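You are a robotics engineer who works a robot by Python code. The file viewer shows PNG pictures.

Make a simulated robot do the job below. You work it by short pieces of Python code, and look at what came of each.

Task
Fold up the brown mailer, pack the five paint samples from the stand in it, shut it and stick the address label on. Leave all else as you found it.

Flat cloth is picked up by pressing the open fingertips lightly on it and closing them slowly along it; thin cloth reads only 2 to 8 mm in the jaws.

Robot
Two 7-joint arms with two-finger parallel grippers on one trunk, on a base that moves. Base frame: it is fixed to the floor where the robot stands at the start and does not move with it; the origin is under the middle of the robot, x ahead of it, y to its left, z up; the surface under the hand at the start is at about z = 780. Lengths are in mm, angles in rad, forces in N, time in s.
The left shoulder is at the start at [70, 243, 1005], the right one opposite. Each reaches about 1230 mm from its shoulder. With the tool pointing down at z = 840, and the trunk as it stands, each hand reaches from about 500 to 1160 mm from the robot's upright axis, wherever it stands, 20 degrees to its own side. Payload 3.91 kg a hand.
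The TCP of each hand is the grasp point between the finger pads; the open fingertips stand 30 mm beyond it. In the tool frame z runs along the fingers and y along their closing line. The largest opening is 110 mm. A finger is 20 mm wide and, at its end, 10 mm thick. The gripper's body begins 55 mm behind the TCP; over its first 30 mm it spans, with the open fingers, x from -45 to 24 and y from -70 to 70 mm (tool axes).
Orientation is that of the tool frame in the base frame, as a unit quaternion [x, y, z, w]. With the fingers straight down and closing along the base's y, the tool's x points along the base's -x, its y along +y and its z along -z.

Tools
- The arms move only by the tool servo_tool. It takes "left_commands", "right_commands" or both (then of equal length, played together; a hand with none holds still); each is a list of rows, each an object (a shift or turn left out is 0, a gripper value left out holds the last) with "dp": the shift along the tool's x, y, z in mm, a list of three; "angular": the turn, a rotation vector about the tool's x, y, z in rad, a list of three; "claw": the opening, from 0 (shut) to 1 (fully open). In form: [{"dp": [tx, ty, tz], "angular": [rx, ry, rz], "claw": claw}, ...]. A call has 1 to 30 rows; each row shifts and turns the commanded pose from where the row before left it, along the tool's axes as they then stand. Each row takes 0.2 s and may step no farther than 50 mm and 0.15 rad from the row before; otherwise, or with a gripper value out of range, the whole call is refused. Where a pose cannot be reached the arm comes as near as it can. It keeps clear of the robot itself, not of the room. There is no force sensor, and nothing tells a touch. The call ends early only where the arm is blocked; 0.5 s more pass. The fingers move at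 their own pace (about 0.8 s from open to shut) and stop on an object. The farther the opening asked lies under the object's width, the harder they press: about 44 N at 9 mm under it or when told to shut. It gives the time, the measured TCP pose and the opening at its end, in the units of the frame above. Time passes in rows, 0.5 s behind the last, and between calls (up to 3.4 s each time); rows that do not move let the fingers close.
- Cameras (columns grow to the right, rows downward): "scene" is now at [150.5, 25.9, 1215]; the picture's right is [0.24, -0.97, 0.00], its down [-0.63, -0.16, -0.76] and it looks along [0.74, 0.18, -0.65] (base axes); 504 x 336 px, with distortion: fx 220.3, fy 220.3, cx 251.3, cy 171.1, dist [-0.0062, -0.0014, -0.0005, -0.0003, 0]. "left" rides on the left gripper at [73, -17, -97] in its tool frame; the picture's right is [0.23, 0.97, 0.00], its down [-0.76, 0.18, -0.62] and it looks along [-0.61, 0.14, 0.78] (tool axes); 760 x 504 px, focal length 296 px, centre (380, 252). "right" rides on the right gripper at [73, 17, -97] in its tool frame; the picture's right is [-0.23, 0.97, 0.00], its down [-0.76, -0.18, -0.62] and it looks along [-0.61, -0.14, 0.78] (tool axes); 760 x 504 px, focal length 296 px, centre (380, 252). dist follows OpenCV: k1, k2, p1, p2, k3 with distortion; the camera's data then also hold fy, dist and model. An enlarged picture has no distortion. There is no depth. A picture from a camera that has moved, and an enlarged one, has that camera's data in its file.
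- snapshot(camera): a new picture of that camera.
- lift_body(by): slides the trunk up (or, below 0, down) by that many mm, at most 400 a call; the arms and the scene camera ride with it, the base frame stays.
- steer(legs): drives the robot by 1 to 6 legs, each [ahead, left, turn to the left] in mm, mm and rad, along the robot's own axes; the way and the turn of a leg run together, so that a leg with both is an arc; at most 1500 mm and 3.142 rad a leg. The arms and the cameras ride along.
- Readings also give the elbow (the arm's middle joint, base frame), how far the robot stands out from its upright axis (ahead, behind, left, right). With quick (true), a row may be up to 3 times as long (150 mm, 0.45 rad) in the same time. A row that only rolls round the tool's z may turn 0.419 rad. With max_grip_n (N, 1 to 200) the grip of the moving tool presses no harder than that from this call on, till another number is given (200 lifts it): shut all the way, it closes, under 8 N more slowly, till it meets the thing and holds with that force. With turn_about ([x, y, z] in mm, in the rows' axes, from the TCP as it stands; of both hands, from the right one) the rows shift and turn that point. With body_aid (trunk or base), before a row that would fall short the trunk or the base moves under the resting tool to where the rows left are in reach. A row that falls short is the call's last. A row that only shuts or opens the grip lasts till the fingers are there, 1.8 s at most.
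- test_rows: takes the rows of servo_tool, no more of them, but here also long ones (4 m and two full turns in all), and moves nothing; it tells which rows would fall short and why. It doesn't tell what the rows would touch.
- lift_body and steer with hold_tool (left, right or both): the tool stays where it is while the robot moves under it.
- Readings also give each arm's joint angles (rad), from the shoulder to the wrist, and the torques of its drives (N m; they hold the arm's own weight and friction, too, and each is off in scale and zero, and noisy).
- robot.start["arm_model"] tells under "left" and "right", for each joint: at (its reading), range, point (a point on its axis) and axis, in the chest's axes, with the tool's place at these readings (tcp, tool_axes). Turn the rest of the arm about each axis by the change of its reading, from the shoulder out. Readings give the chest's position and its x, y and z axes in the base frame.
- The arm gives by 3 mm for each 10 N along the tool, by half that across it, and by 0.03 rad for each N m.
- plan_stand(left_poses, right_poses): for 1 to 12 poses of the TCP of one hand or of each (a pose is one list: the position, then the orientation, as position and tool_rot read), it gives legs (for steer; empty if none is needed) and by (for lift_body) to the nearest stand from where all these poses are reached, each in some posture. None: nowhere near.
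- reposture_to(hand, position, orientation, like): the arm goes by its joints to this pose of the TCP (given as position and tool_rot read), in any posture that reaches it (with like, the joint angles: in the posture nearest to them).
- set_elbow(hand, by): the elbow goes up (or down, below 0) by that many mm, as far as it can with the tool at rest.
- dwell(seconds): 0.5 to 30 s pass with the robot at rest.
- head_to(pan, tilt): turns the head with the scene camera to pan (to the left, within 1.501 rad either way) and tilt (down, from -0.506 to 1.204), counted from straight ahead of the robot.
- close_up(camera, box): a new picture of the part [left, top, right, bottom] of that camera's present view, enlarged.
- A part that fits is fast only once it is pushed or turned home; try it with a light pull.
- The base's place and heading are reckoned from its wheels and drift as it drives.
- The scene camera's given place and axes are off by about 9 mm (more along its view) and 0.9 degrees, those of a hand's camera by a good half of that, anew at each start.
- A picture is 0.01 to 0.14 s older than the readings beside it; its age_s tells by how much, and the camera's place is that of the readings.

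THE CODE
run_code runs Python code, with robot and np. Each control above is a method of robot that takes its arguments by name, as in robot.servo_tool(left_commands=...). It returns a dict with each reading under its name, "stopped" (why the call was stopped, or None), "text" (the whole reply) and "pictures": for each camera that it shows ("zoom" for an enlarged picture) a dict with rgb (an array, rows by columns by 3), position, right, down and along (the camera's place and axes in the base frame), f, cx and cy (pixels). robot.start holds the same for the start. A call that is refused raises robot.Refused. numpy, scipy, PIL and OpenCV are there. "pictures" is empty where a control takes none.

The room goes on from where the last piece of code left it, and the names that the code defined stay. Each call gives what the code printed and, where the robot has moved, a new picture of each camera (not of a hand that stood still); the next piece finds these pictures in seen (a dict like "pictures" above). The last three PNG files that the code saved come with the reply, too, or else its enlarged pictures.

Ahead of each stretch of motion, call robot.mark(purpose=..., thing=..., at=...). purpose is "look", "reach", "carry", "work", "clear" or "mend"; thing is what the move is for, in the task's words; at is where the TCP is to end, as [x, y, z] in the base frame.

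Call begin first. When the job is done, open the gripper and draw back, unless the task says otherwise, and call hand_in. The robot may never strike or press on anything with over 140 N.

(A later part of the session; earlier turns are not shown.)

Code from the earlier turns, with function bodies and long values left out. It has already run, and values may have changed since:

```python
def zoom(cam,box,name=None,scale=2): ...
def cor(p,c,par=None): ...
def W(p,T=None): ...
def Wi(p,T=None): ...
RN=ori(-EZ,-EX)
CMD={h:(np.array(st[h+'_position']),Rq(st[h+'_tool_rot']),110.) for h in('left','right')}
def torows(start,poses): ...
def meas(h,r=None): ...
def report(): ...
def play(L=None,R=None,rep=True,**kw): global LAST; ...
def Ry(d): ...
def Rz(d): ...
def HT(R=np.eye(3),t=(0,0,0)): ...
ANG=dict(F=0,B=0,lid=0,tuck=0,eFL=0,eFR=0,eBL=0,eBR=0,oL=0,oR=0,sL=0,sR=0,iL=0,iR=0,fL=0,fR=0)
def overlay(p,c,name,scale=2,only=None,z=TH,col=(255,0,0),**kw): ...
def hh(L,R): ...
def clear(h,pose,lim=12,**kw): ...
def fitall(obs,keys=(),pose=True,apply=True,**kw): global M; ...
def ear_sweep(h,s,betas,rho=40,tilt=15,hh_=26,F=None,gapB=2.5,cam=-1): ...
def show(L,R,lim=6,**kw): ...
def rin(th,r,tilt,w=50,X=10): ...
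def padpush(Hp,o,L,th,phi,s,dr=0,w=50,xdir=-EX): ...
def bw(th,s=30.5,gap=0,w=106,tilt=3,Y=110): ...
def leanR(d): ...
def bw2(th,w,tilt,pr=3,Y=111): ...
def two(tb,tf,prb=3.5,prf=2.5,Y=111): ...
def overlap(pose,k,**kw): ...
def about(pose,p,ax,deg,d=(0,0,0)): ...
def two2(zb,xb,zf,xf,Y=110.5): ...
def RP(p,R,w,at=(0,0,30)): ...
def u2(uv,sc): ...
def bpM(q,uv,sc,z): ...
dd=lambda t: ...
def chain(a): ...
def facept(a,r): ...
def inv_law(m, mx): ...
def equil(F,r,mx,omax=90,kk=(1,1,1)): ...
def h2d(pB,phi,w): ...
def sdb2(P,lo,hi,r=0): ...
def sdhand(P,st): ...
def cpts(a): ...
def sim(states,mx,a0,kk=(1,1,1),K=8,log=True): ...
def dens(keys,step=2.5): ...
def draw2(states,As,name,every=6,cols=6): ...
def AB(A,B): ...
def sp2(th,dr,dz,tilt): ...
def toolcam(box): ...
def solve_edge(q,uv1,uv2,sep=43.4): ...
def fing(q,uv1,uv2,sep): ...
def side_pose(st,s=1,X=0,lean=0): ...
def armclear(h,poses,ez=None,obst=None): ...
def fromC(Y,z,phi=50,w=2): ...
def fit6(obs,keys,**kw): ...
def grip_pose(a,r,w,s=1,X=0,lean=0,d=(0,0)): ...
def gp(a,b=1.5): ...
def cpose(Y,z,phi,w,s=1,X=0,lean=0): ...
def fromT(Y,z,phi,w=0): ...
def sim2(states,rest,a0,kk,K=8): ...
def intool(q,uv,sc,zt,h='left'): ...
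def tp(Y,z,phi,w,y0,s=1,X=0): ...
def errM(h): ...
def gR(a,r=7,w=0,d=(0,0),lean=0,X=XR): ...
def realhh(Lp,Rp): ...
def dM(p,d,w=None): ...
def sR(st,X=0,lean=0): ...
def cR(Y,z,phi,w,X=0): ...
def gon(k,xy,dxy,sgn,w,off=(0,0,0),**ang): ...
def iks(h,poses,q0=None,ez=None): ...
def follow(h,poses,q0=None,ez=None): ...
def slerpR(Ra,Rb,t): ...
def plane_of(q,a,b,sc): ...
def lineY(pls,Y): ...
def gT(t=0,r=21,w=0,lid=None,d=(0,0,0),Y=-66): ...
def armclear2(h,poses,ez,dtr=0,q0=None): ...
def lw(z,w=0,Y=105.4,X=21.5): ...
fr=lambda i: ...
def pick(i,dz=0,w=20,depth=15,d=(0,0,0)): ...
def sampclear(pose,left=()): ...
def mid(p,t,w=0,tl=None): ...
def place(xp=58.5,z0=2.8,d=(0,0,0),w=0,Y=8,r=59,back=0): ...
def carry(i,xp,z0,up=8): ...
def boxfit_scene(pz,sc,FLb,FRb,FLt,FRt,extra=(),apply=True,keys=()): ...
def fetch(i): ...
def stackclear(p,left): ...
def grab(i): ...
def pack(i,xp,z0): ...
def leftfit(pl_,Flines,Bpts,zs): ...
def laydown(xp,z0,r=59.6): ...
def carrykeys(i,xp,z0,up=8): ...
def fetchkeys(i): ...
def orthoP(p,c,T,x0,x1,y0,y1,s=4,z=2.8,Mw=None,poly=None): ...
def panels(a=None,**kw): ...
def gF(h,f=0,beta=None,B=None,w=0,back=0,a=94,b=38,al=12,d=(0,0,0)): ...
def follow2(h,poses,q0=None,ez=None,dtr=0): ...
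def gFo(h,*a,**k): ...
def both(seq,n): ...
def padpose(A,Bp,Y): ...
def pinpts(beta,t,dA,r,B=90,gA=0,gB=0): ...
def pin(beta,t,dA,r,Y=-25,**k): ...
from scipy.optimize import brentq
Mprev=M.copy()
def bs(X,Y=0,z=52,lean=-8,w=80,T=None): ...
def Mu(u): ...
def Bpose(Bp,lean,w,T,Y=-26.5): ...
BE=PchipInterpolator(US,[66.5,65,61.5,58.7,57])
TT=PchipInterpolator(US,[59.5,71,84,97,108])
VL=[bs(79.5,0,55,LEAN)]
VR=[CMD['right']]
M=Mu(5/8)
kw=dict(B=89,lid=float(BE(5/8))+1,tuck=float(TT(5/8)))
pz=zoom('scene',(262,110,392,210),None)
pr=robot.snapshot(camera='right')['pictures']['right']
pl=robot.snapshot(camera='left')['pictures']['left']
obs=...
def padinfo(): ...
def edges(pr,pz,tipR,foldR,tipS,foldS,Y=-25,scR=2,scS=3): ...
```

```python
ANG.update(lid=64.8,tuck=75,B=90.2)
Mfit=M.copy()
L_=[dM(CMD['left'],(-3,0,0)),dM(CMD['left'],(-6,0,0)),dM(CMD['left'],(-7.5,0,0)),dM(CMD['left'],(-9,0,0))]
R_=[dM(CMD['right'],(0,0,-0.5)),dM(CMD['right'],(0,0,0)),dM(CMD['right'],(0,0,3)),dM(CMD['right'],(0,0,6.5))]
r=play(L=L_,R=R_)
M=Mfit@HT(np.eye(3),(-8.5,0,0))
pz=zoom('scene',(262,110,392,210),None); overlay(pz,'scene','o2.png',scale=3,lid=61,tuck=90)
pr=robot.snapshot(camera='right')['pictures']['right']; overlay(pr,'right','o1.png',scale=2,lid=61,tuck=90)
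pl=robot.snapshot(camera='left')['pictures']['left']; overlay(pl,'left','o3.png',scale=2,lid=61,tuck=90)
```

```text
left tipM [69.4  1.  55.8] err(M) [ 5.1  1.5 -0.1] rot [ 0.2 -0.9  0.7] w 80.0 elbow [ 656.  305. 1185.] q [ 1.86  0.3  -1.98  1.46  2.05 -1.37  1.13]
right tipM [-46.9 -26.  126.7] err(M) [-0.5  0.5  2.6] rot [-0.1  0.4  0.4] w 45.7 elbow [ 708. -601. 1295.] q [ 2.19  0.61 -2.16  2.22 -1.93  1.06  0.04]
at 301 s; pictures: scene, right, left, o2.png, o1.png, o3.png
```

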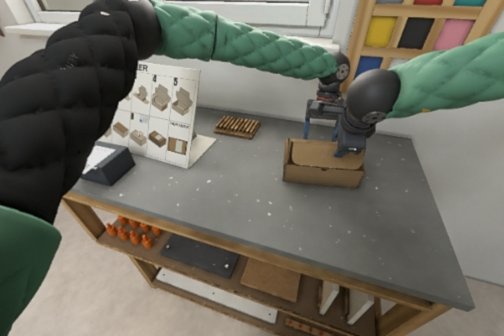

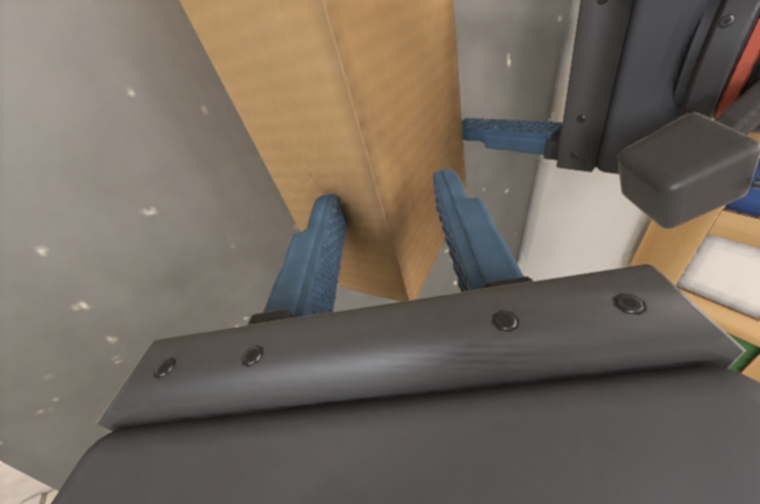

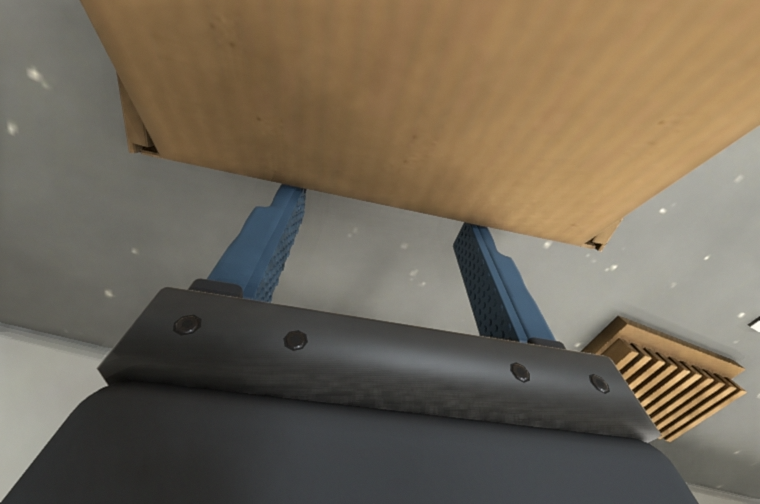

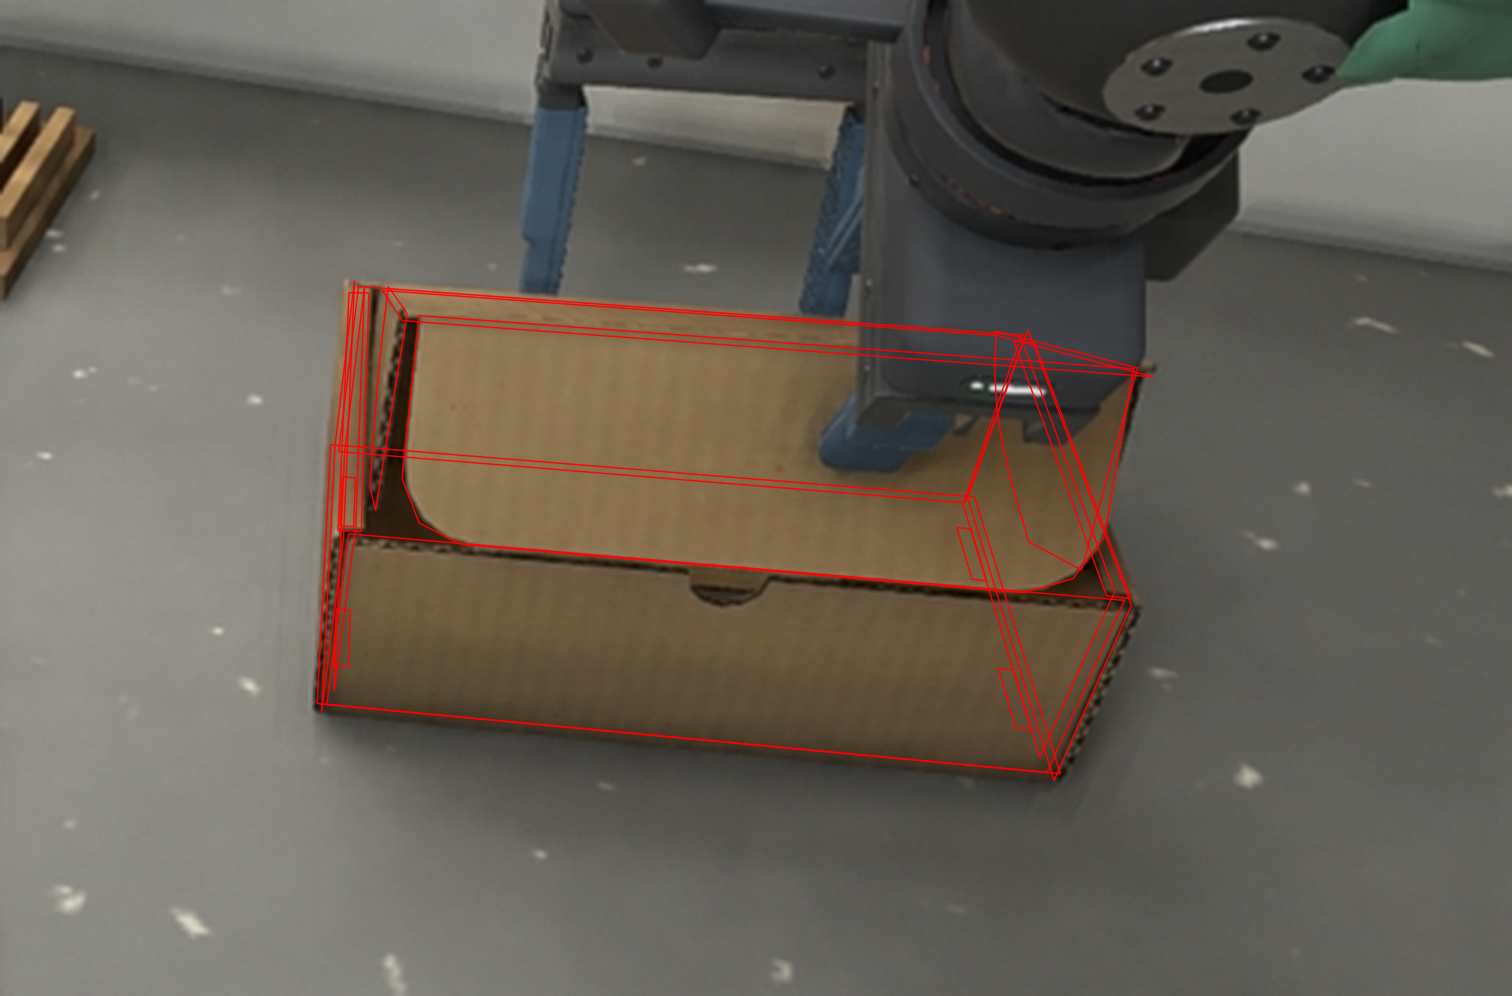

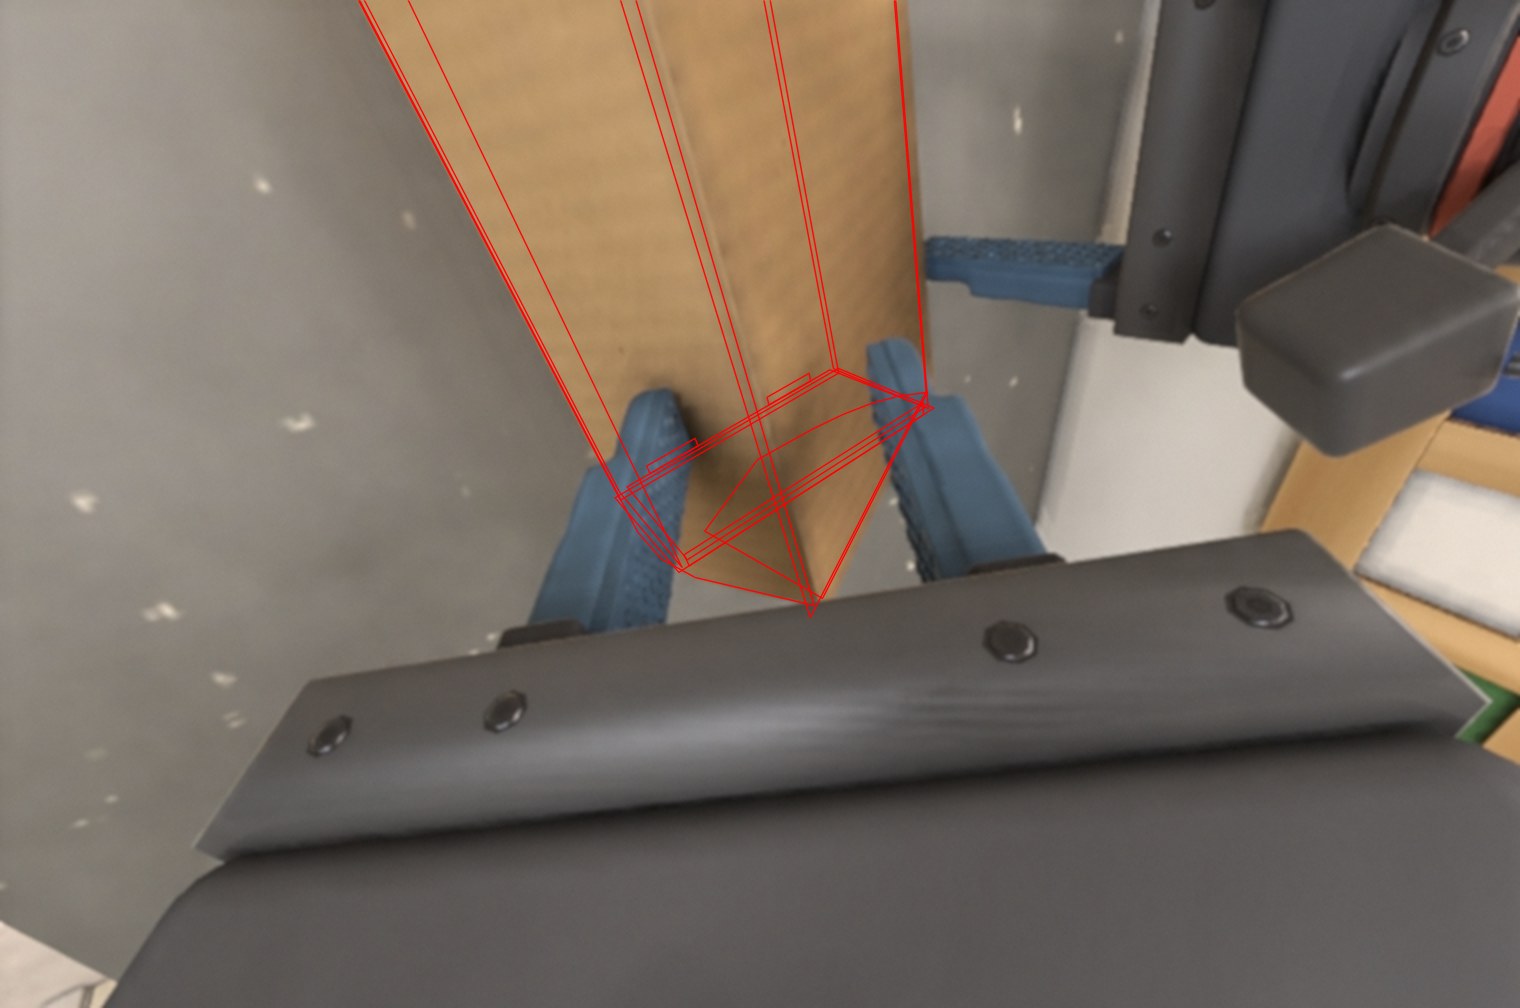

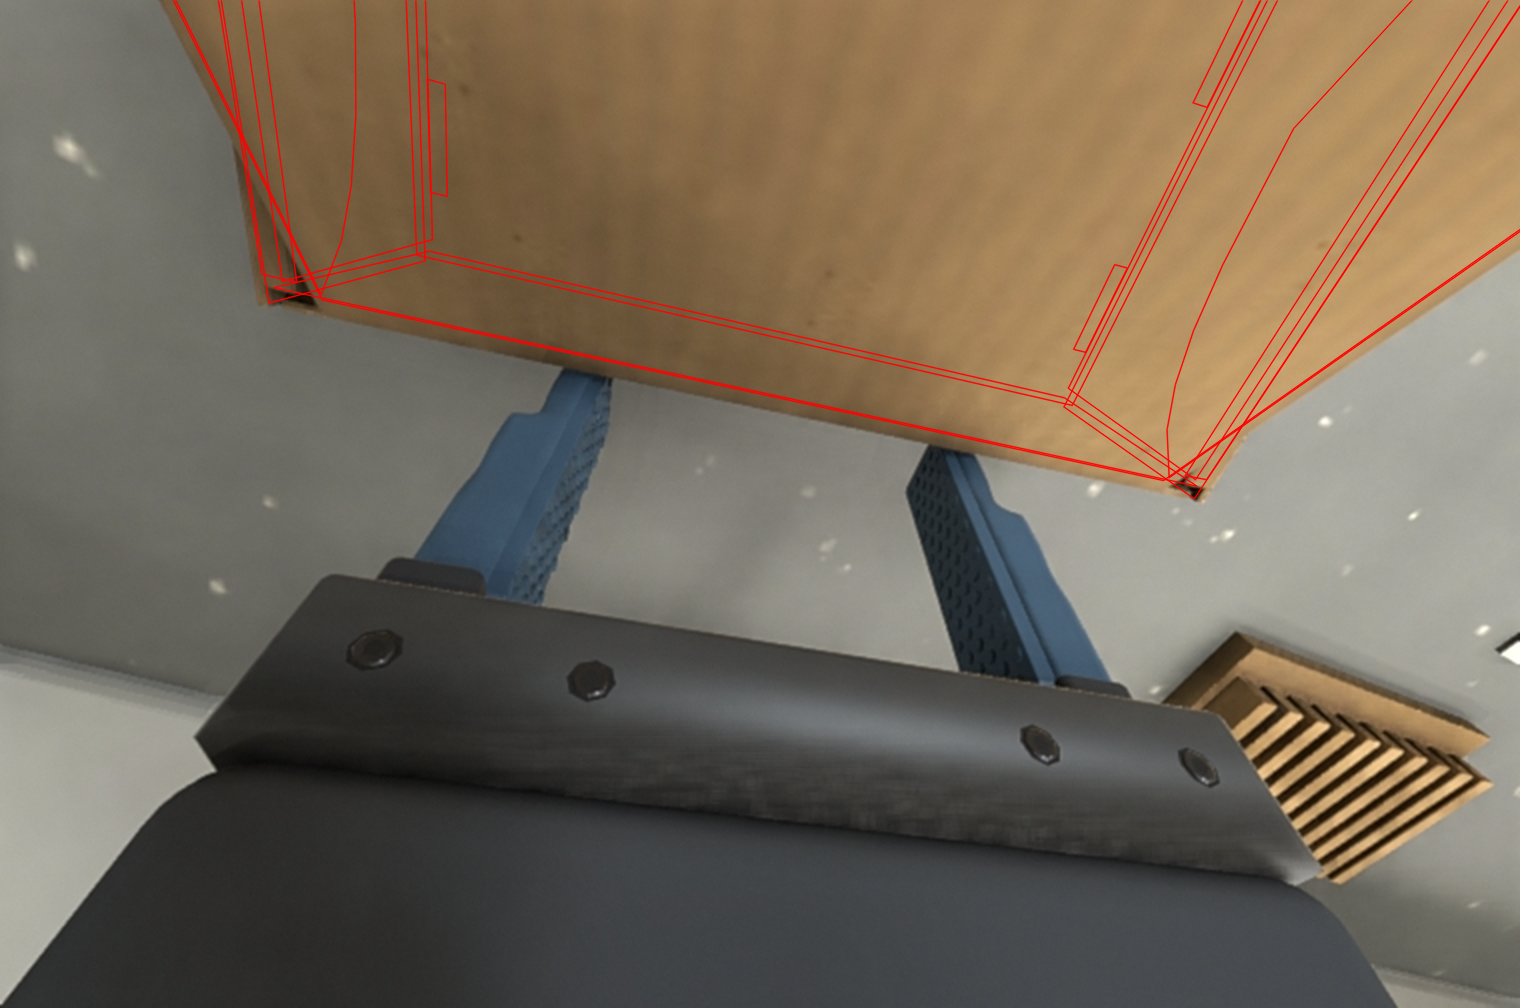

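```python
L_=[dM(CMD['left'],(-2.5,0,0)),dM(CMD['left'],(-5,0,0)),dM(CMD['left'],(-7,0,0))]
r=play(L=L_)
M=M@HT(np.eye(3),(-7,0,0)); kw=dict(lid=59,tuck=108)
pz=zoom('scene',(262,110,392,210),None); overlay(pz,'scene','o2.png',scale=3,**kw)
pr=robot.snapshot(camera='right')['pictures']['right']; overlay(pr,'right','o1.png',scale=2,**kw)
ANG.update(kw); padinfo()
```

```text
left tipM [73.3  0.2 56.5] err(M) [7.5 0.7 0.6] rot [ 0.2 -0.9  0.7] w 80.0 elbow [ 652.  304. 1186.] q [ 1.86  0.3  -1.98  1.48  2.05 -1.36  1.14]
right tipM [-38.4 -26.  126.8] err(M) [-0.5  0.5  2.7] rot [-0.1  0.4  0.4] w 45.4 elbow [ 708. -601. 1295.] q [ 2.19  0.61 -2.16  2.22 -1.93  1.06  0.04]
[-12.4 -26.4 139.3] lid frame [237.9 -26.4 -18.3] tuck frame [253.3 -26.4  32.3]
[-50.3 -25.7 114.3] lid frame [257.6 -25.7  22.6] tuck frame [286.1 -25.7   0.9]
fold [-45.  135.7] tip [-58.7  75.2]
left tipM [80.3  0.2 56.5] err(M) [7.5 0.7 0.6] rot [ 0.2 -0.9  0.7] w 80.0 elbow [ 652.  304. 1186.] q [ 1.86  0.3  -1.98  1.48  2.05 -1.36  1.14]
right tipM [-31.4 -26.  126.8] err(M) [-0.5  0.5  2.7] rot [-0.1  0.4  0.4] w 45.4 elbow [ 708. -601. 1295.] q [ 2.19  0.61 -2.16  2.22 -1.93  1.06  0.04]
at 302 s; pictures: scene, left, o2.png, o1.png
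```

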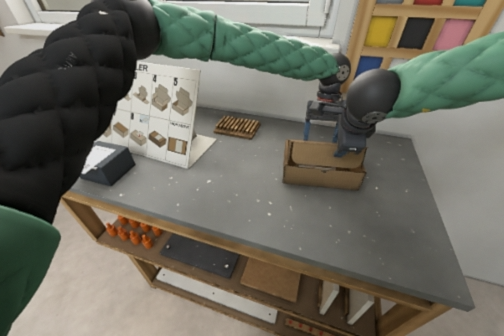

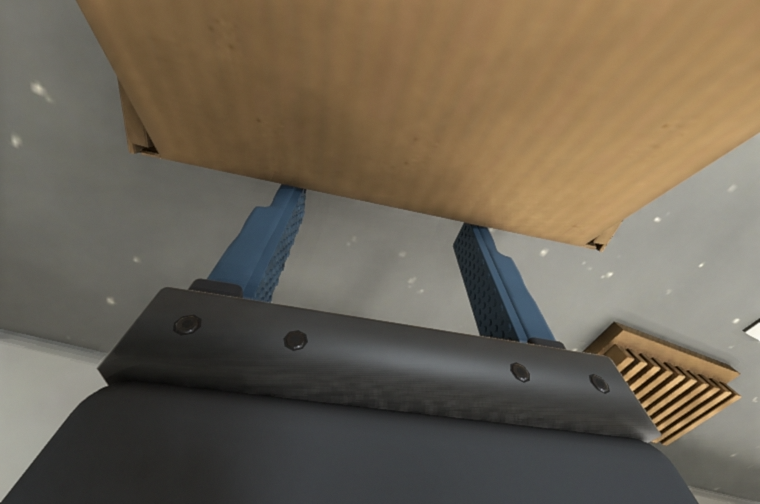

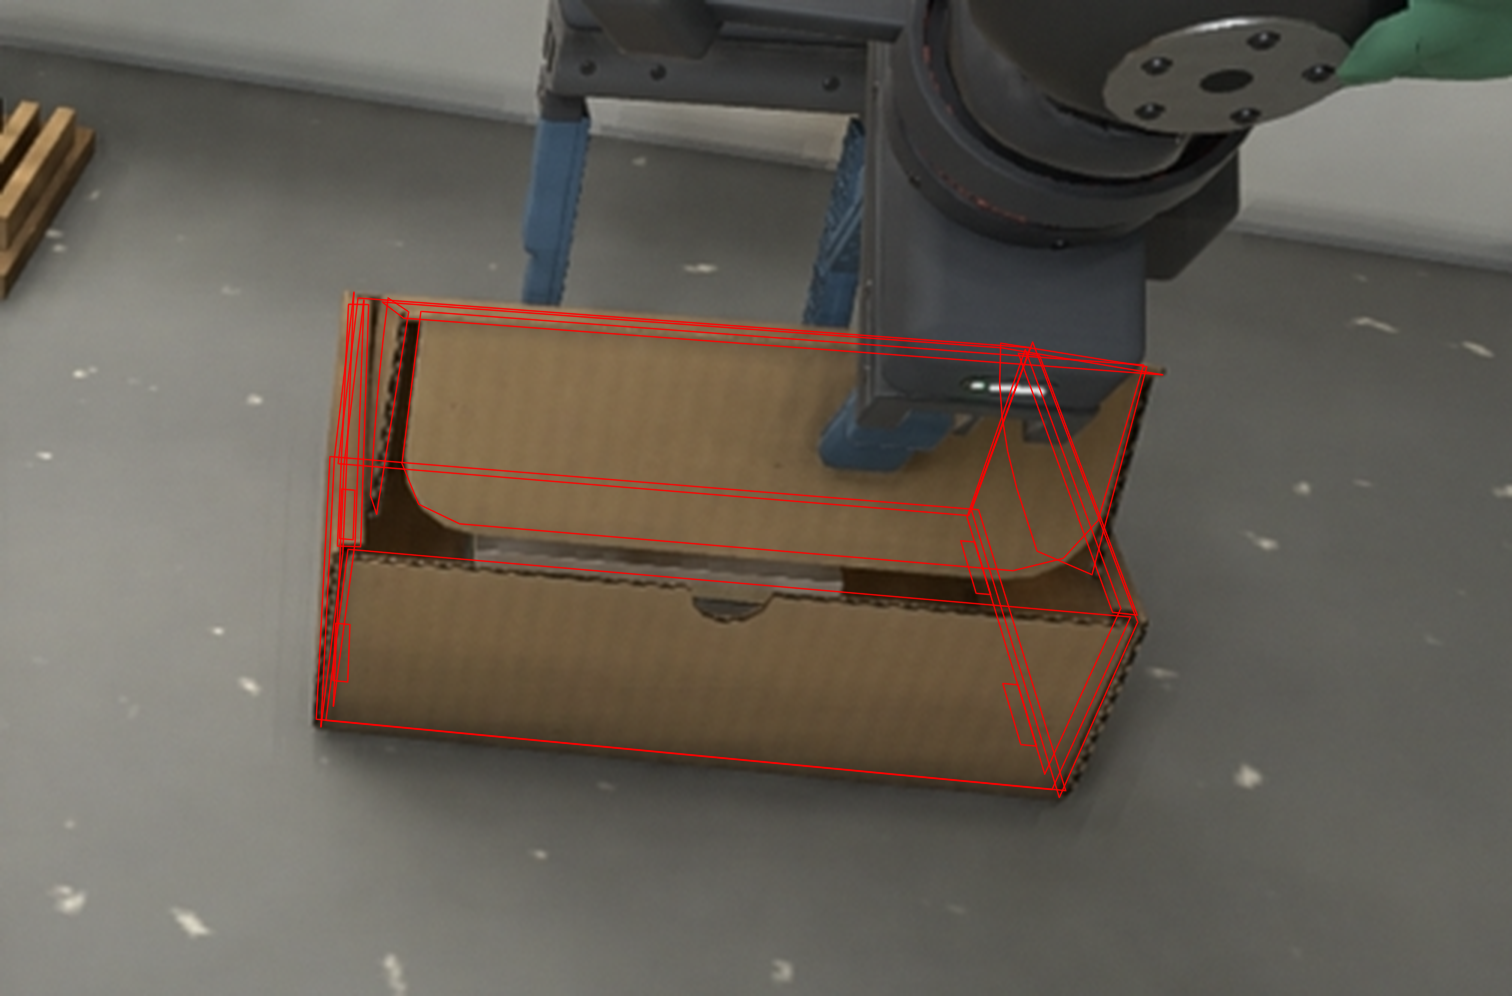

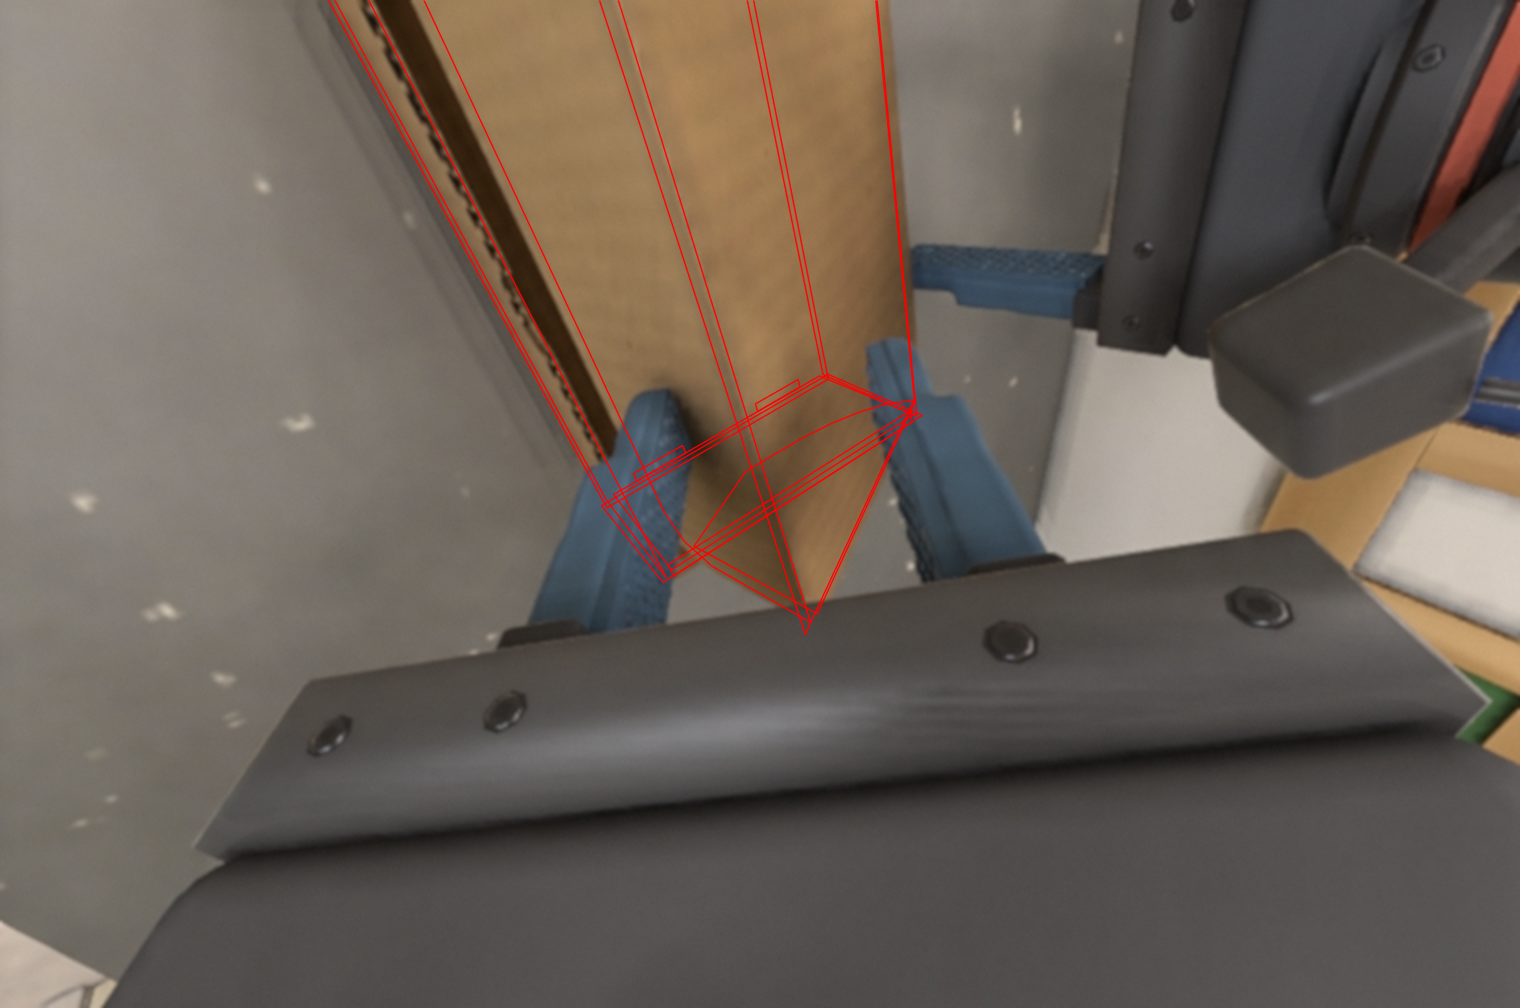

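```python
H_=np.array([66.3,69.4]); B0=np.array([-50.3,114.3])
def arcd(deg):
    a=np.radians(deg); v=B0-H_; return H_+np.array([v[0]*np.cos(a)-v[1]*np.sin(a),v[0]*np.sin(a)+v[1]*np.cos(a)])-B0
c0=CMD['right']
R_=[dM(c0,(arcd(d)[0],0,arcd(d)[1])) for d in (1.5,4,6.5,9,11.5,13.5,15)]
print([arcd(d).round(1) for d in (4,9,15)],realhh(meas('left'),R_[-1]))
robot.mark(purpose='work',thing='lid of the mailer',at=[float(x) for x in R_[-1][0]])
r=play(R=R_)
kw=dict(lid=71,tuck=106)
pz=zoom('scene',(262,110,392,210),None); overlay(pz,'scene','o2.png',scale=3,**kw)
pr=robot.snapshot(camera='right')['pictures']['right']; overlay(pr,'right','o1.png',scale=2,**kw)
ANG.update(kw); padinfo()
```

```text
[array([-2.8, -8.2]), array([ -5.6, -18.8]), array([ -7.6, -31.7])] 40.3
left tipM [76.4 -0.3 55.4] err(M) [ 3.6  0.2 -0.5] rot [ 0.1 -0.8  0.7] w 80.0 elbow [ 655.  306. 1188.] q [ 1.87  0.3  -1.99  1.48  2.06 -1.36  1.14]
right tipM [-38.3 -24.9  95.5] err(M) [-0.2  1.6  2.9] rot [-0.1 -0.4  0.4] w 45.9 elbow [ 722. -593. 1282.] q [ 2.15  0.61 -2.18  2.24 -2.01  1.06  0.1 ]
[-19.4 -25.3 108.5] lid frame [228.2 -25.3  -8. ] tuck frame [264.9 -25.3  38.4]
[-57.3 -24.5  82.6] lid frame [255.7 -24.5  28.7] tuck frame [292.6 -24.5   1.8]
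fold [-56.3 111.1] tip [-59.4  49.2]
left tipM [76.4 -0.3 55.4] err(M) [ 3.6  0.2 -0.5] rot [ 0.1 -0.8  0.7] w 80.0 elbow [ 655.  306. 1188.] q [ 1.87  0.3  -1.99  1.48  2.06 -1.36  1.14]
right tipM [-38.3 -24.9  95.5] err(M) [-0.2  1.6  2.9] rot [-0.1 -0.4  0.4] w 45.9 elbow [ 722. -593. 1282.] q [ 2.15  0.61 -2.18  2.24 -2.01  1.06  0.1 ]
at 304 s; pictures: scene, right, o2.png, o1.png
```

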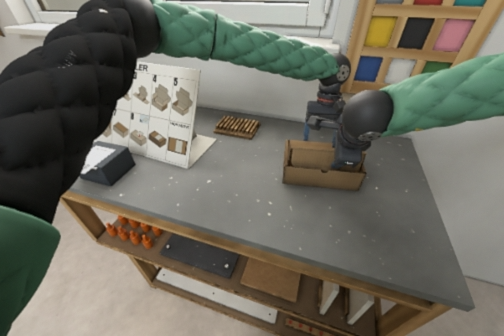

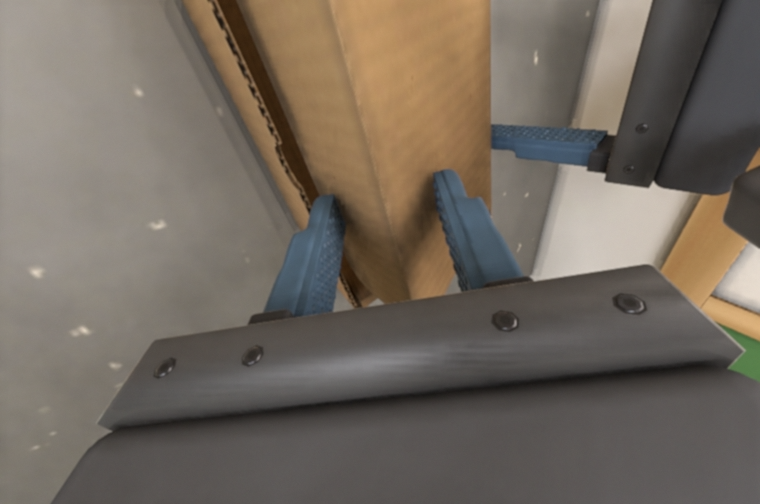

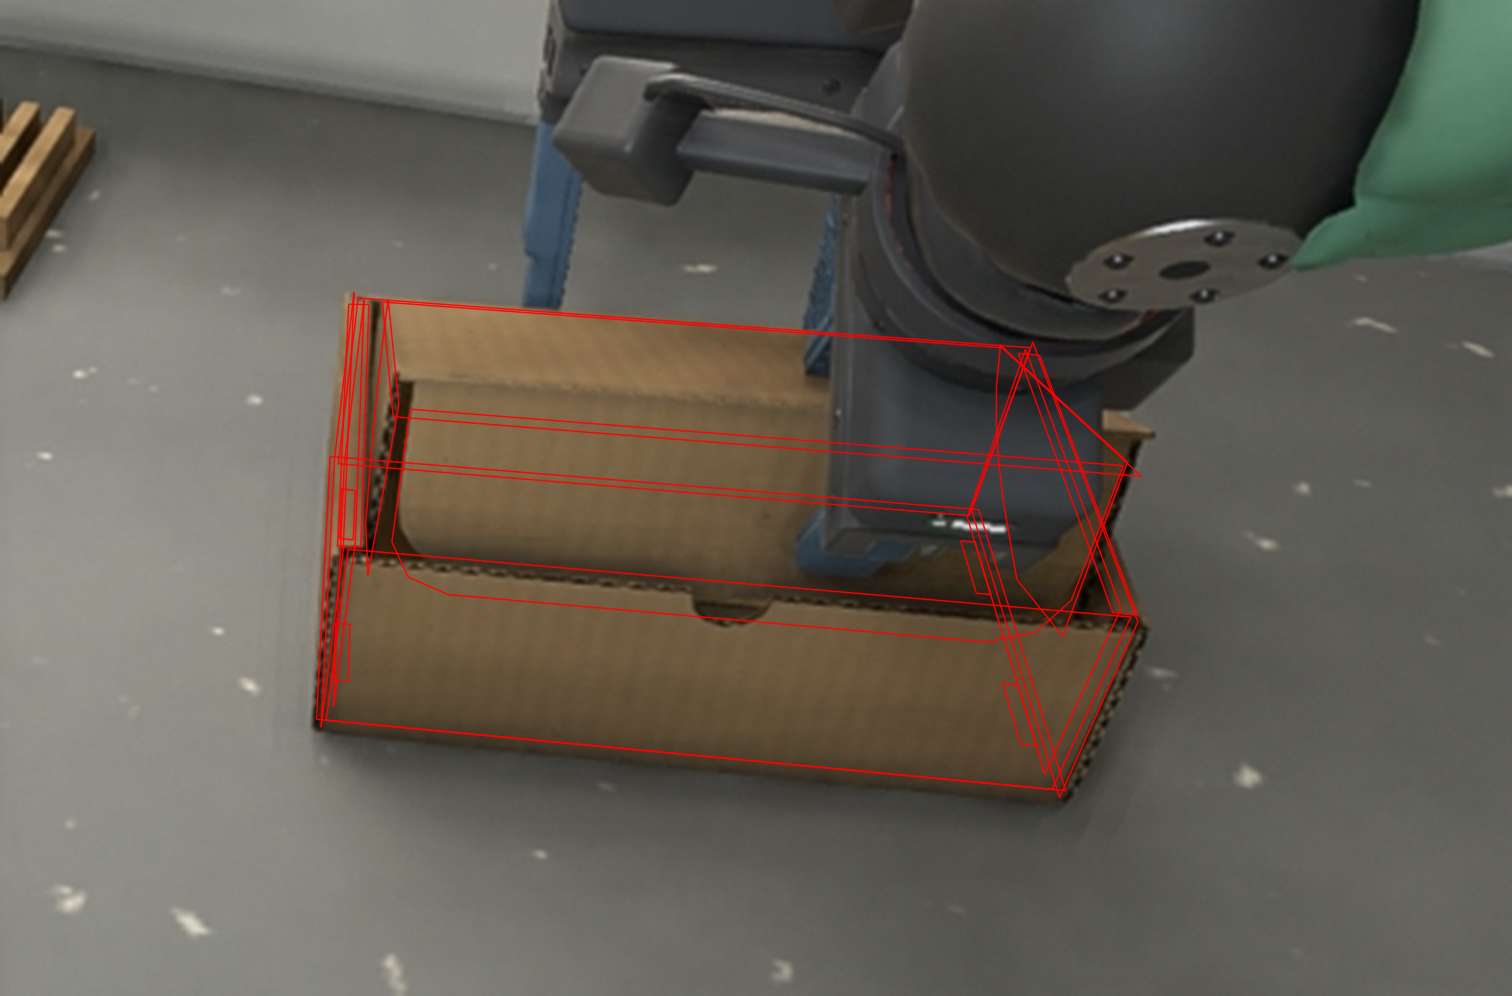

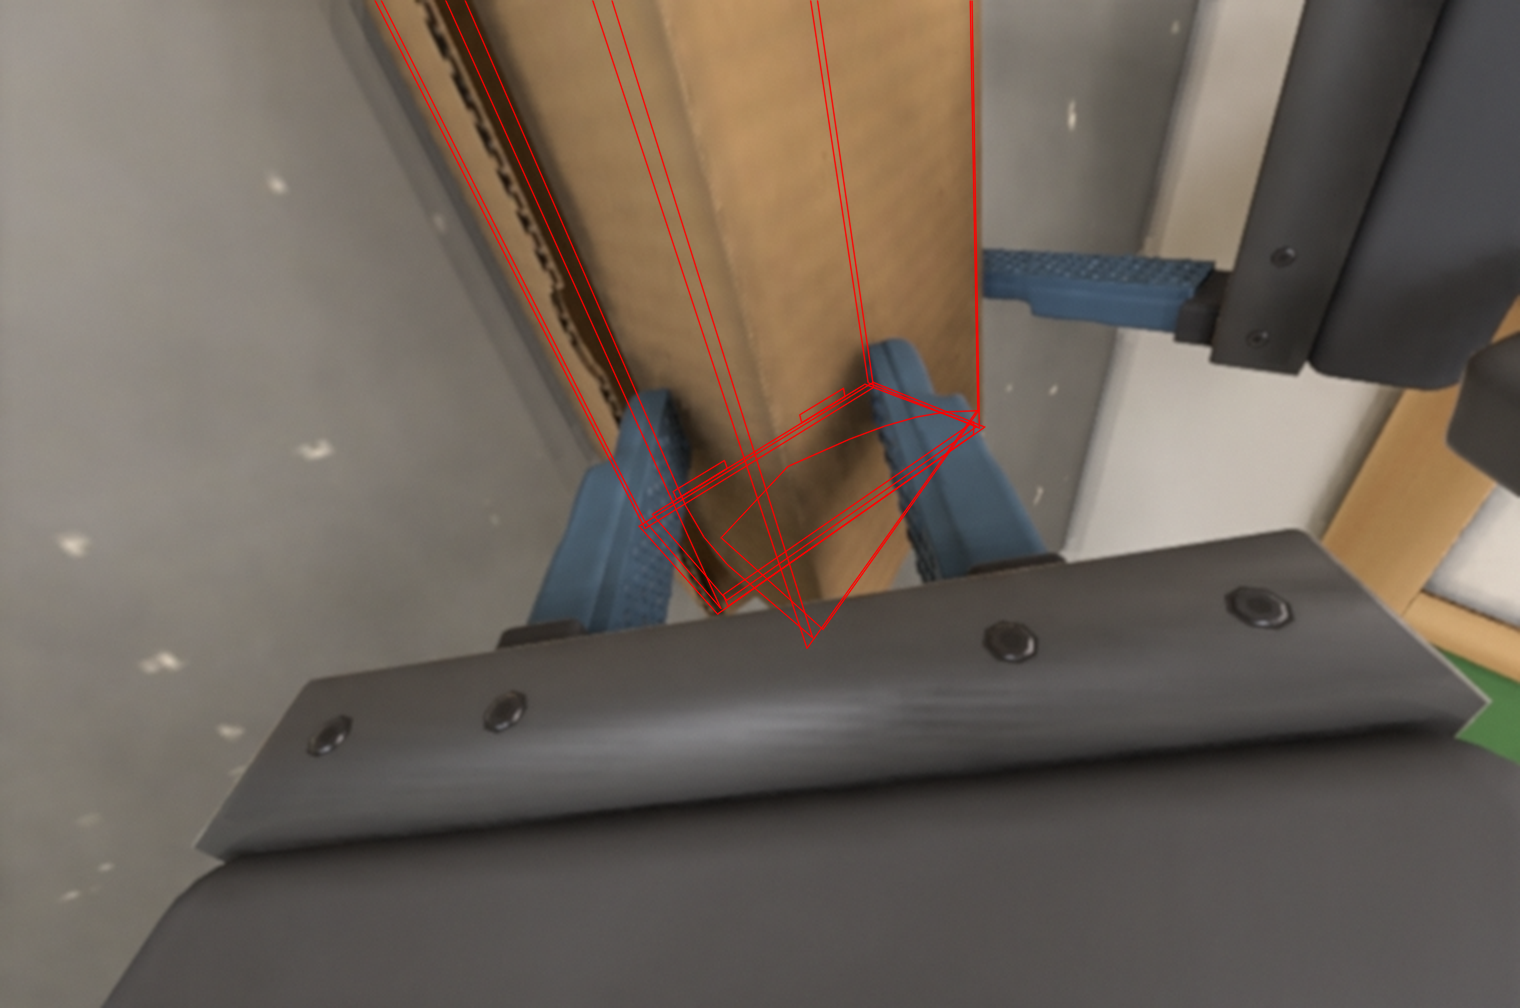

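```python
ANG.update(lid=66.5,tuck=106)
def Apose(beta,lean,w,a=94,Y=-25,dz=0):
    A=(panels(B=90,lid=beta)['lid'][0]@np.array([134.5+a,0,0,1]))[[0,2]]
    n=np.array([np.cos(np.radians(lean)),0,np.sin(np.radians(lean))]); R_=Mprev[:3,:3]@Ry(-lean)@Rz(-90)@RN
    p=W(np.array([A[0],Y,A[1]+dz])-n*w/2-np.array([0.3,1.0,2.2])); return (p-30*R_[:,2],R_,float(w))
SS=[(68,30,51),(70,26,57),(73,22,62),(77,20,62),(81,20,62),(85,20,62),(88,20,62),(90,20,62),(91.5,20,62)]
R_=[Apose(*s) for s in SS]
for s,p in zip(SS,R_): print(s,clear('right',p,lim=10,lid=s[0],tuck=97),realhh(meas('left'),p))
print([np.round(r_['dp'],1).tolist() for r_ in torows(CMD['right'],R_)][:3])
```

```text
(68, 30, 51) {'F': (5.3, 'f-'), 'lid': (-1.0, 'f+'), 'tuck': (-0.0, 'f-')} 33.9
(70, 26, 57) {'F': (7.2, 'f-'), 'lid': (-1.1, 'f+'), 'tuck': (7.0, 'f-')} 31.8
(73, 22, 62) {'lid': (-1.2, 'f+')} 30.5
(77, 20, 62) {'lid': (-1.3, 'f+')} 31.4
(81, 20, 62) {'lid': (-1.3, 'f+')} 34.7
(85, 20, 62) {'lid': (-1.4, 'f+')} 38.0
(88, 20, 62) {'lid': (-1.4, 'f+')} 39.7
(90, 20, 62) {'lid': (-1.4, 'f+')} 41.0
(91.5, 20, 62) {'lid': (-1.5, 'f+')} 42.0
[[0.4, -2.3, -1.0], [-0.1, -3.4, 0.1], [-0.1, -3.8, 1.4]]
at 304 s; pictures: none, as the robot has not moved
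```

```python
robot.mark(purpose='work',thing='lid of the mailer',at=[float(x) for x in R_[-1][0]])
r=play(R=R_)
kw=dict(lid=90,tuck=88,B=90)
pz=zoom('scene',(262,110,392,210),'z1.png',3)
pr=robot.snapshot(camera='right')['pictures']['right']; overlay(pr,'right','o1.png',scale=2,**kw)
pl=robot.snapshot(camera='left')['pictures']['left']; overlay(pl,'left','o3.png',scale=2,**kw)
ANG.update(kw); padinfo()
```

```text
left tipM [74.7  0.1 55.7] err(M) [ 2.2  0.5 -0.2] rot [ 0.2 -0.4  0.3] w 80.0 elbow [ 651.  304. 1188.] q [ 1.87  0.3  -1.99  1.48  2.06 -1.36  1.13]
right tipM [-54.6 -26.2  58.6] err(M) [ 2.1 -0.1  3. ] rot [-0.1 -0.5  0.1] w 62.1 elbow [ 732. -588. 1270.] q [ 2.12  0.59 -2.18  2.17 -1.74  1.04 -0.07]
[-25.5 -27.   69.5] lid frame [226.5 -27.    1.3] tuck frame [262.6 -27.   38.8]
[-83.7 -25.4  47.7] lid frame [284.7 -25.4  23.1] tuck frame [286.4 -25.4 -18.5]
fold [-63.   69.4] tip [-65.2   7.4]
left tipM [74.7  0.1 55.7] err(M) [ 2.2  0.5 -0.2] rot [ 0.2 -0.4  0.3] w 80.0 elbow [ 651.  304. 1188.] q [ 1.87  0.3  -1.99  1.48  2.06 -1.36  1.13]
right tipM [-54.6 -26.2  58.6] err(M) [ 2.1 -0.1  3. ] rot [-0.1 -0.5  0.1] w 62.1 elbow [ 732. -588. 1270.] q [ 2.12  0.59 -2.18  2.17 -1.74  1.04 -0.07]
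at 306 s; pictures: scene, right, z1.png, o1.png, o3.png
```

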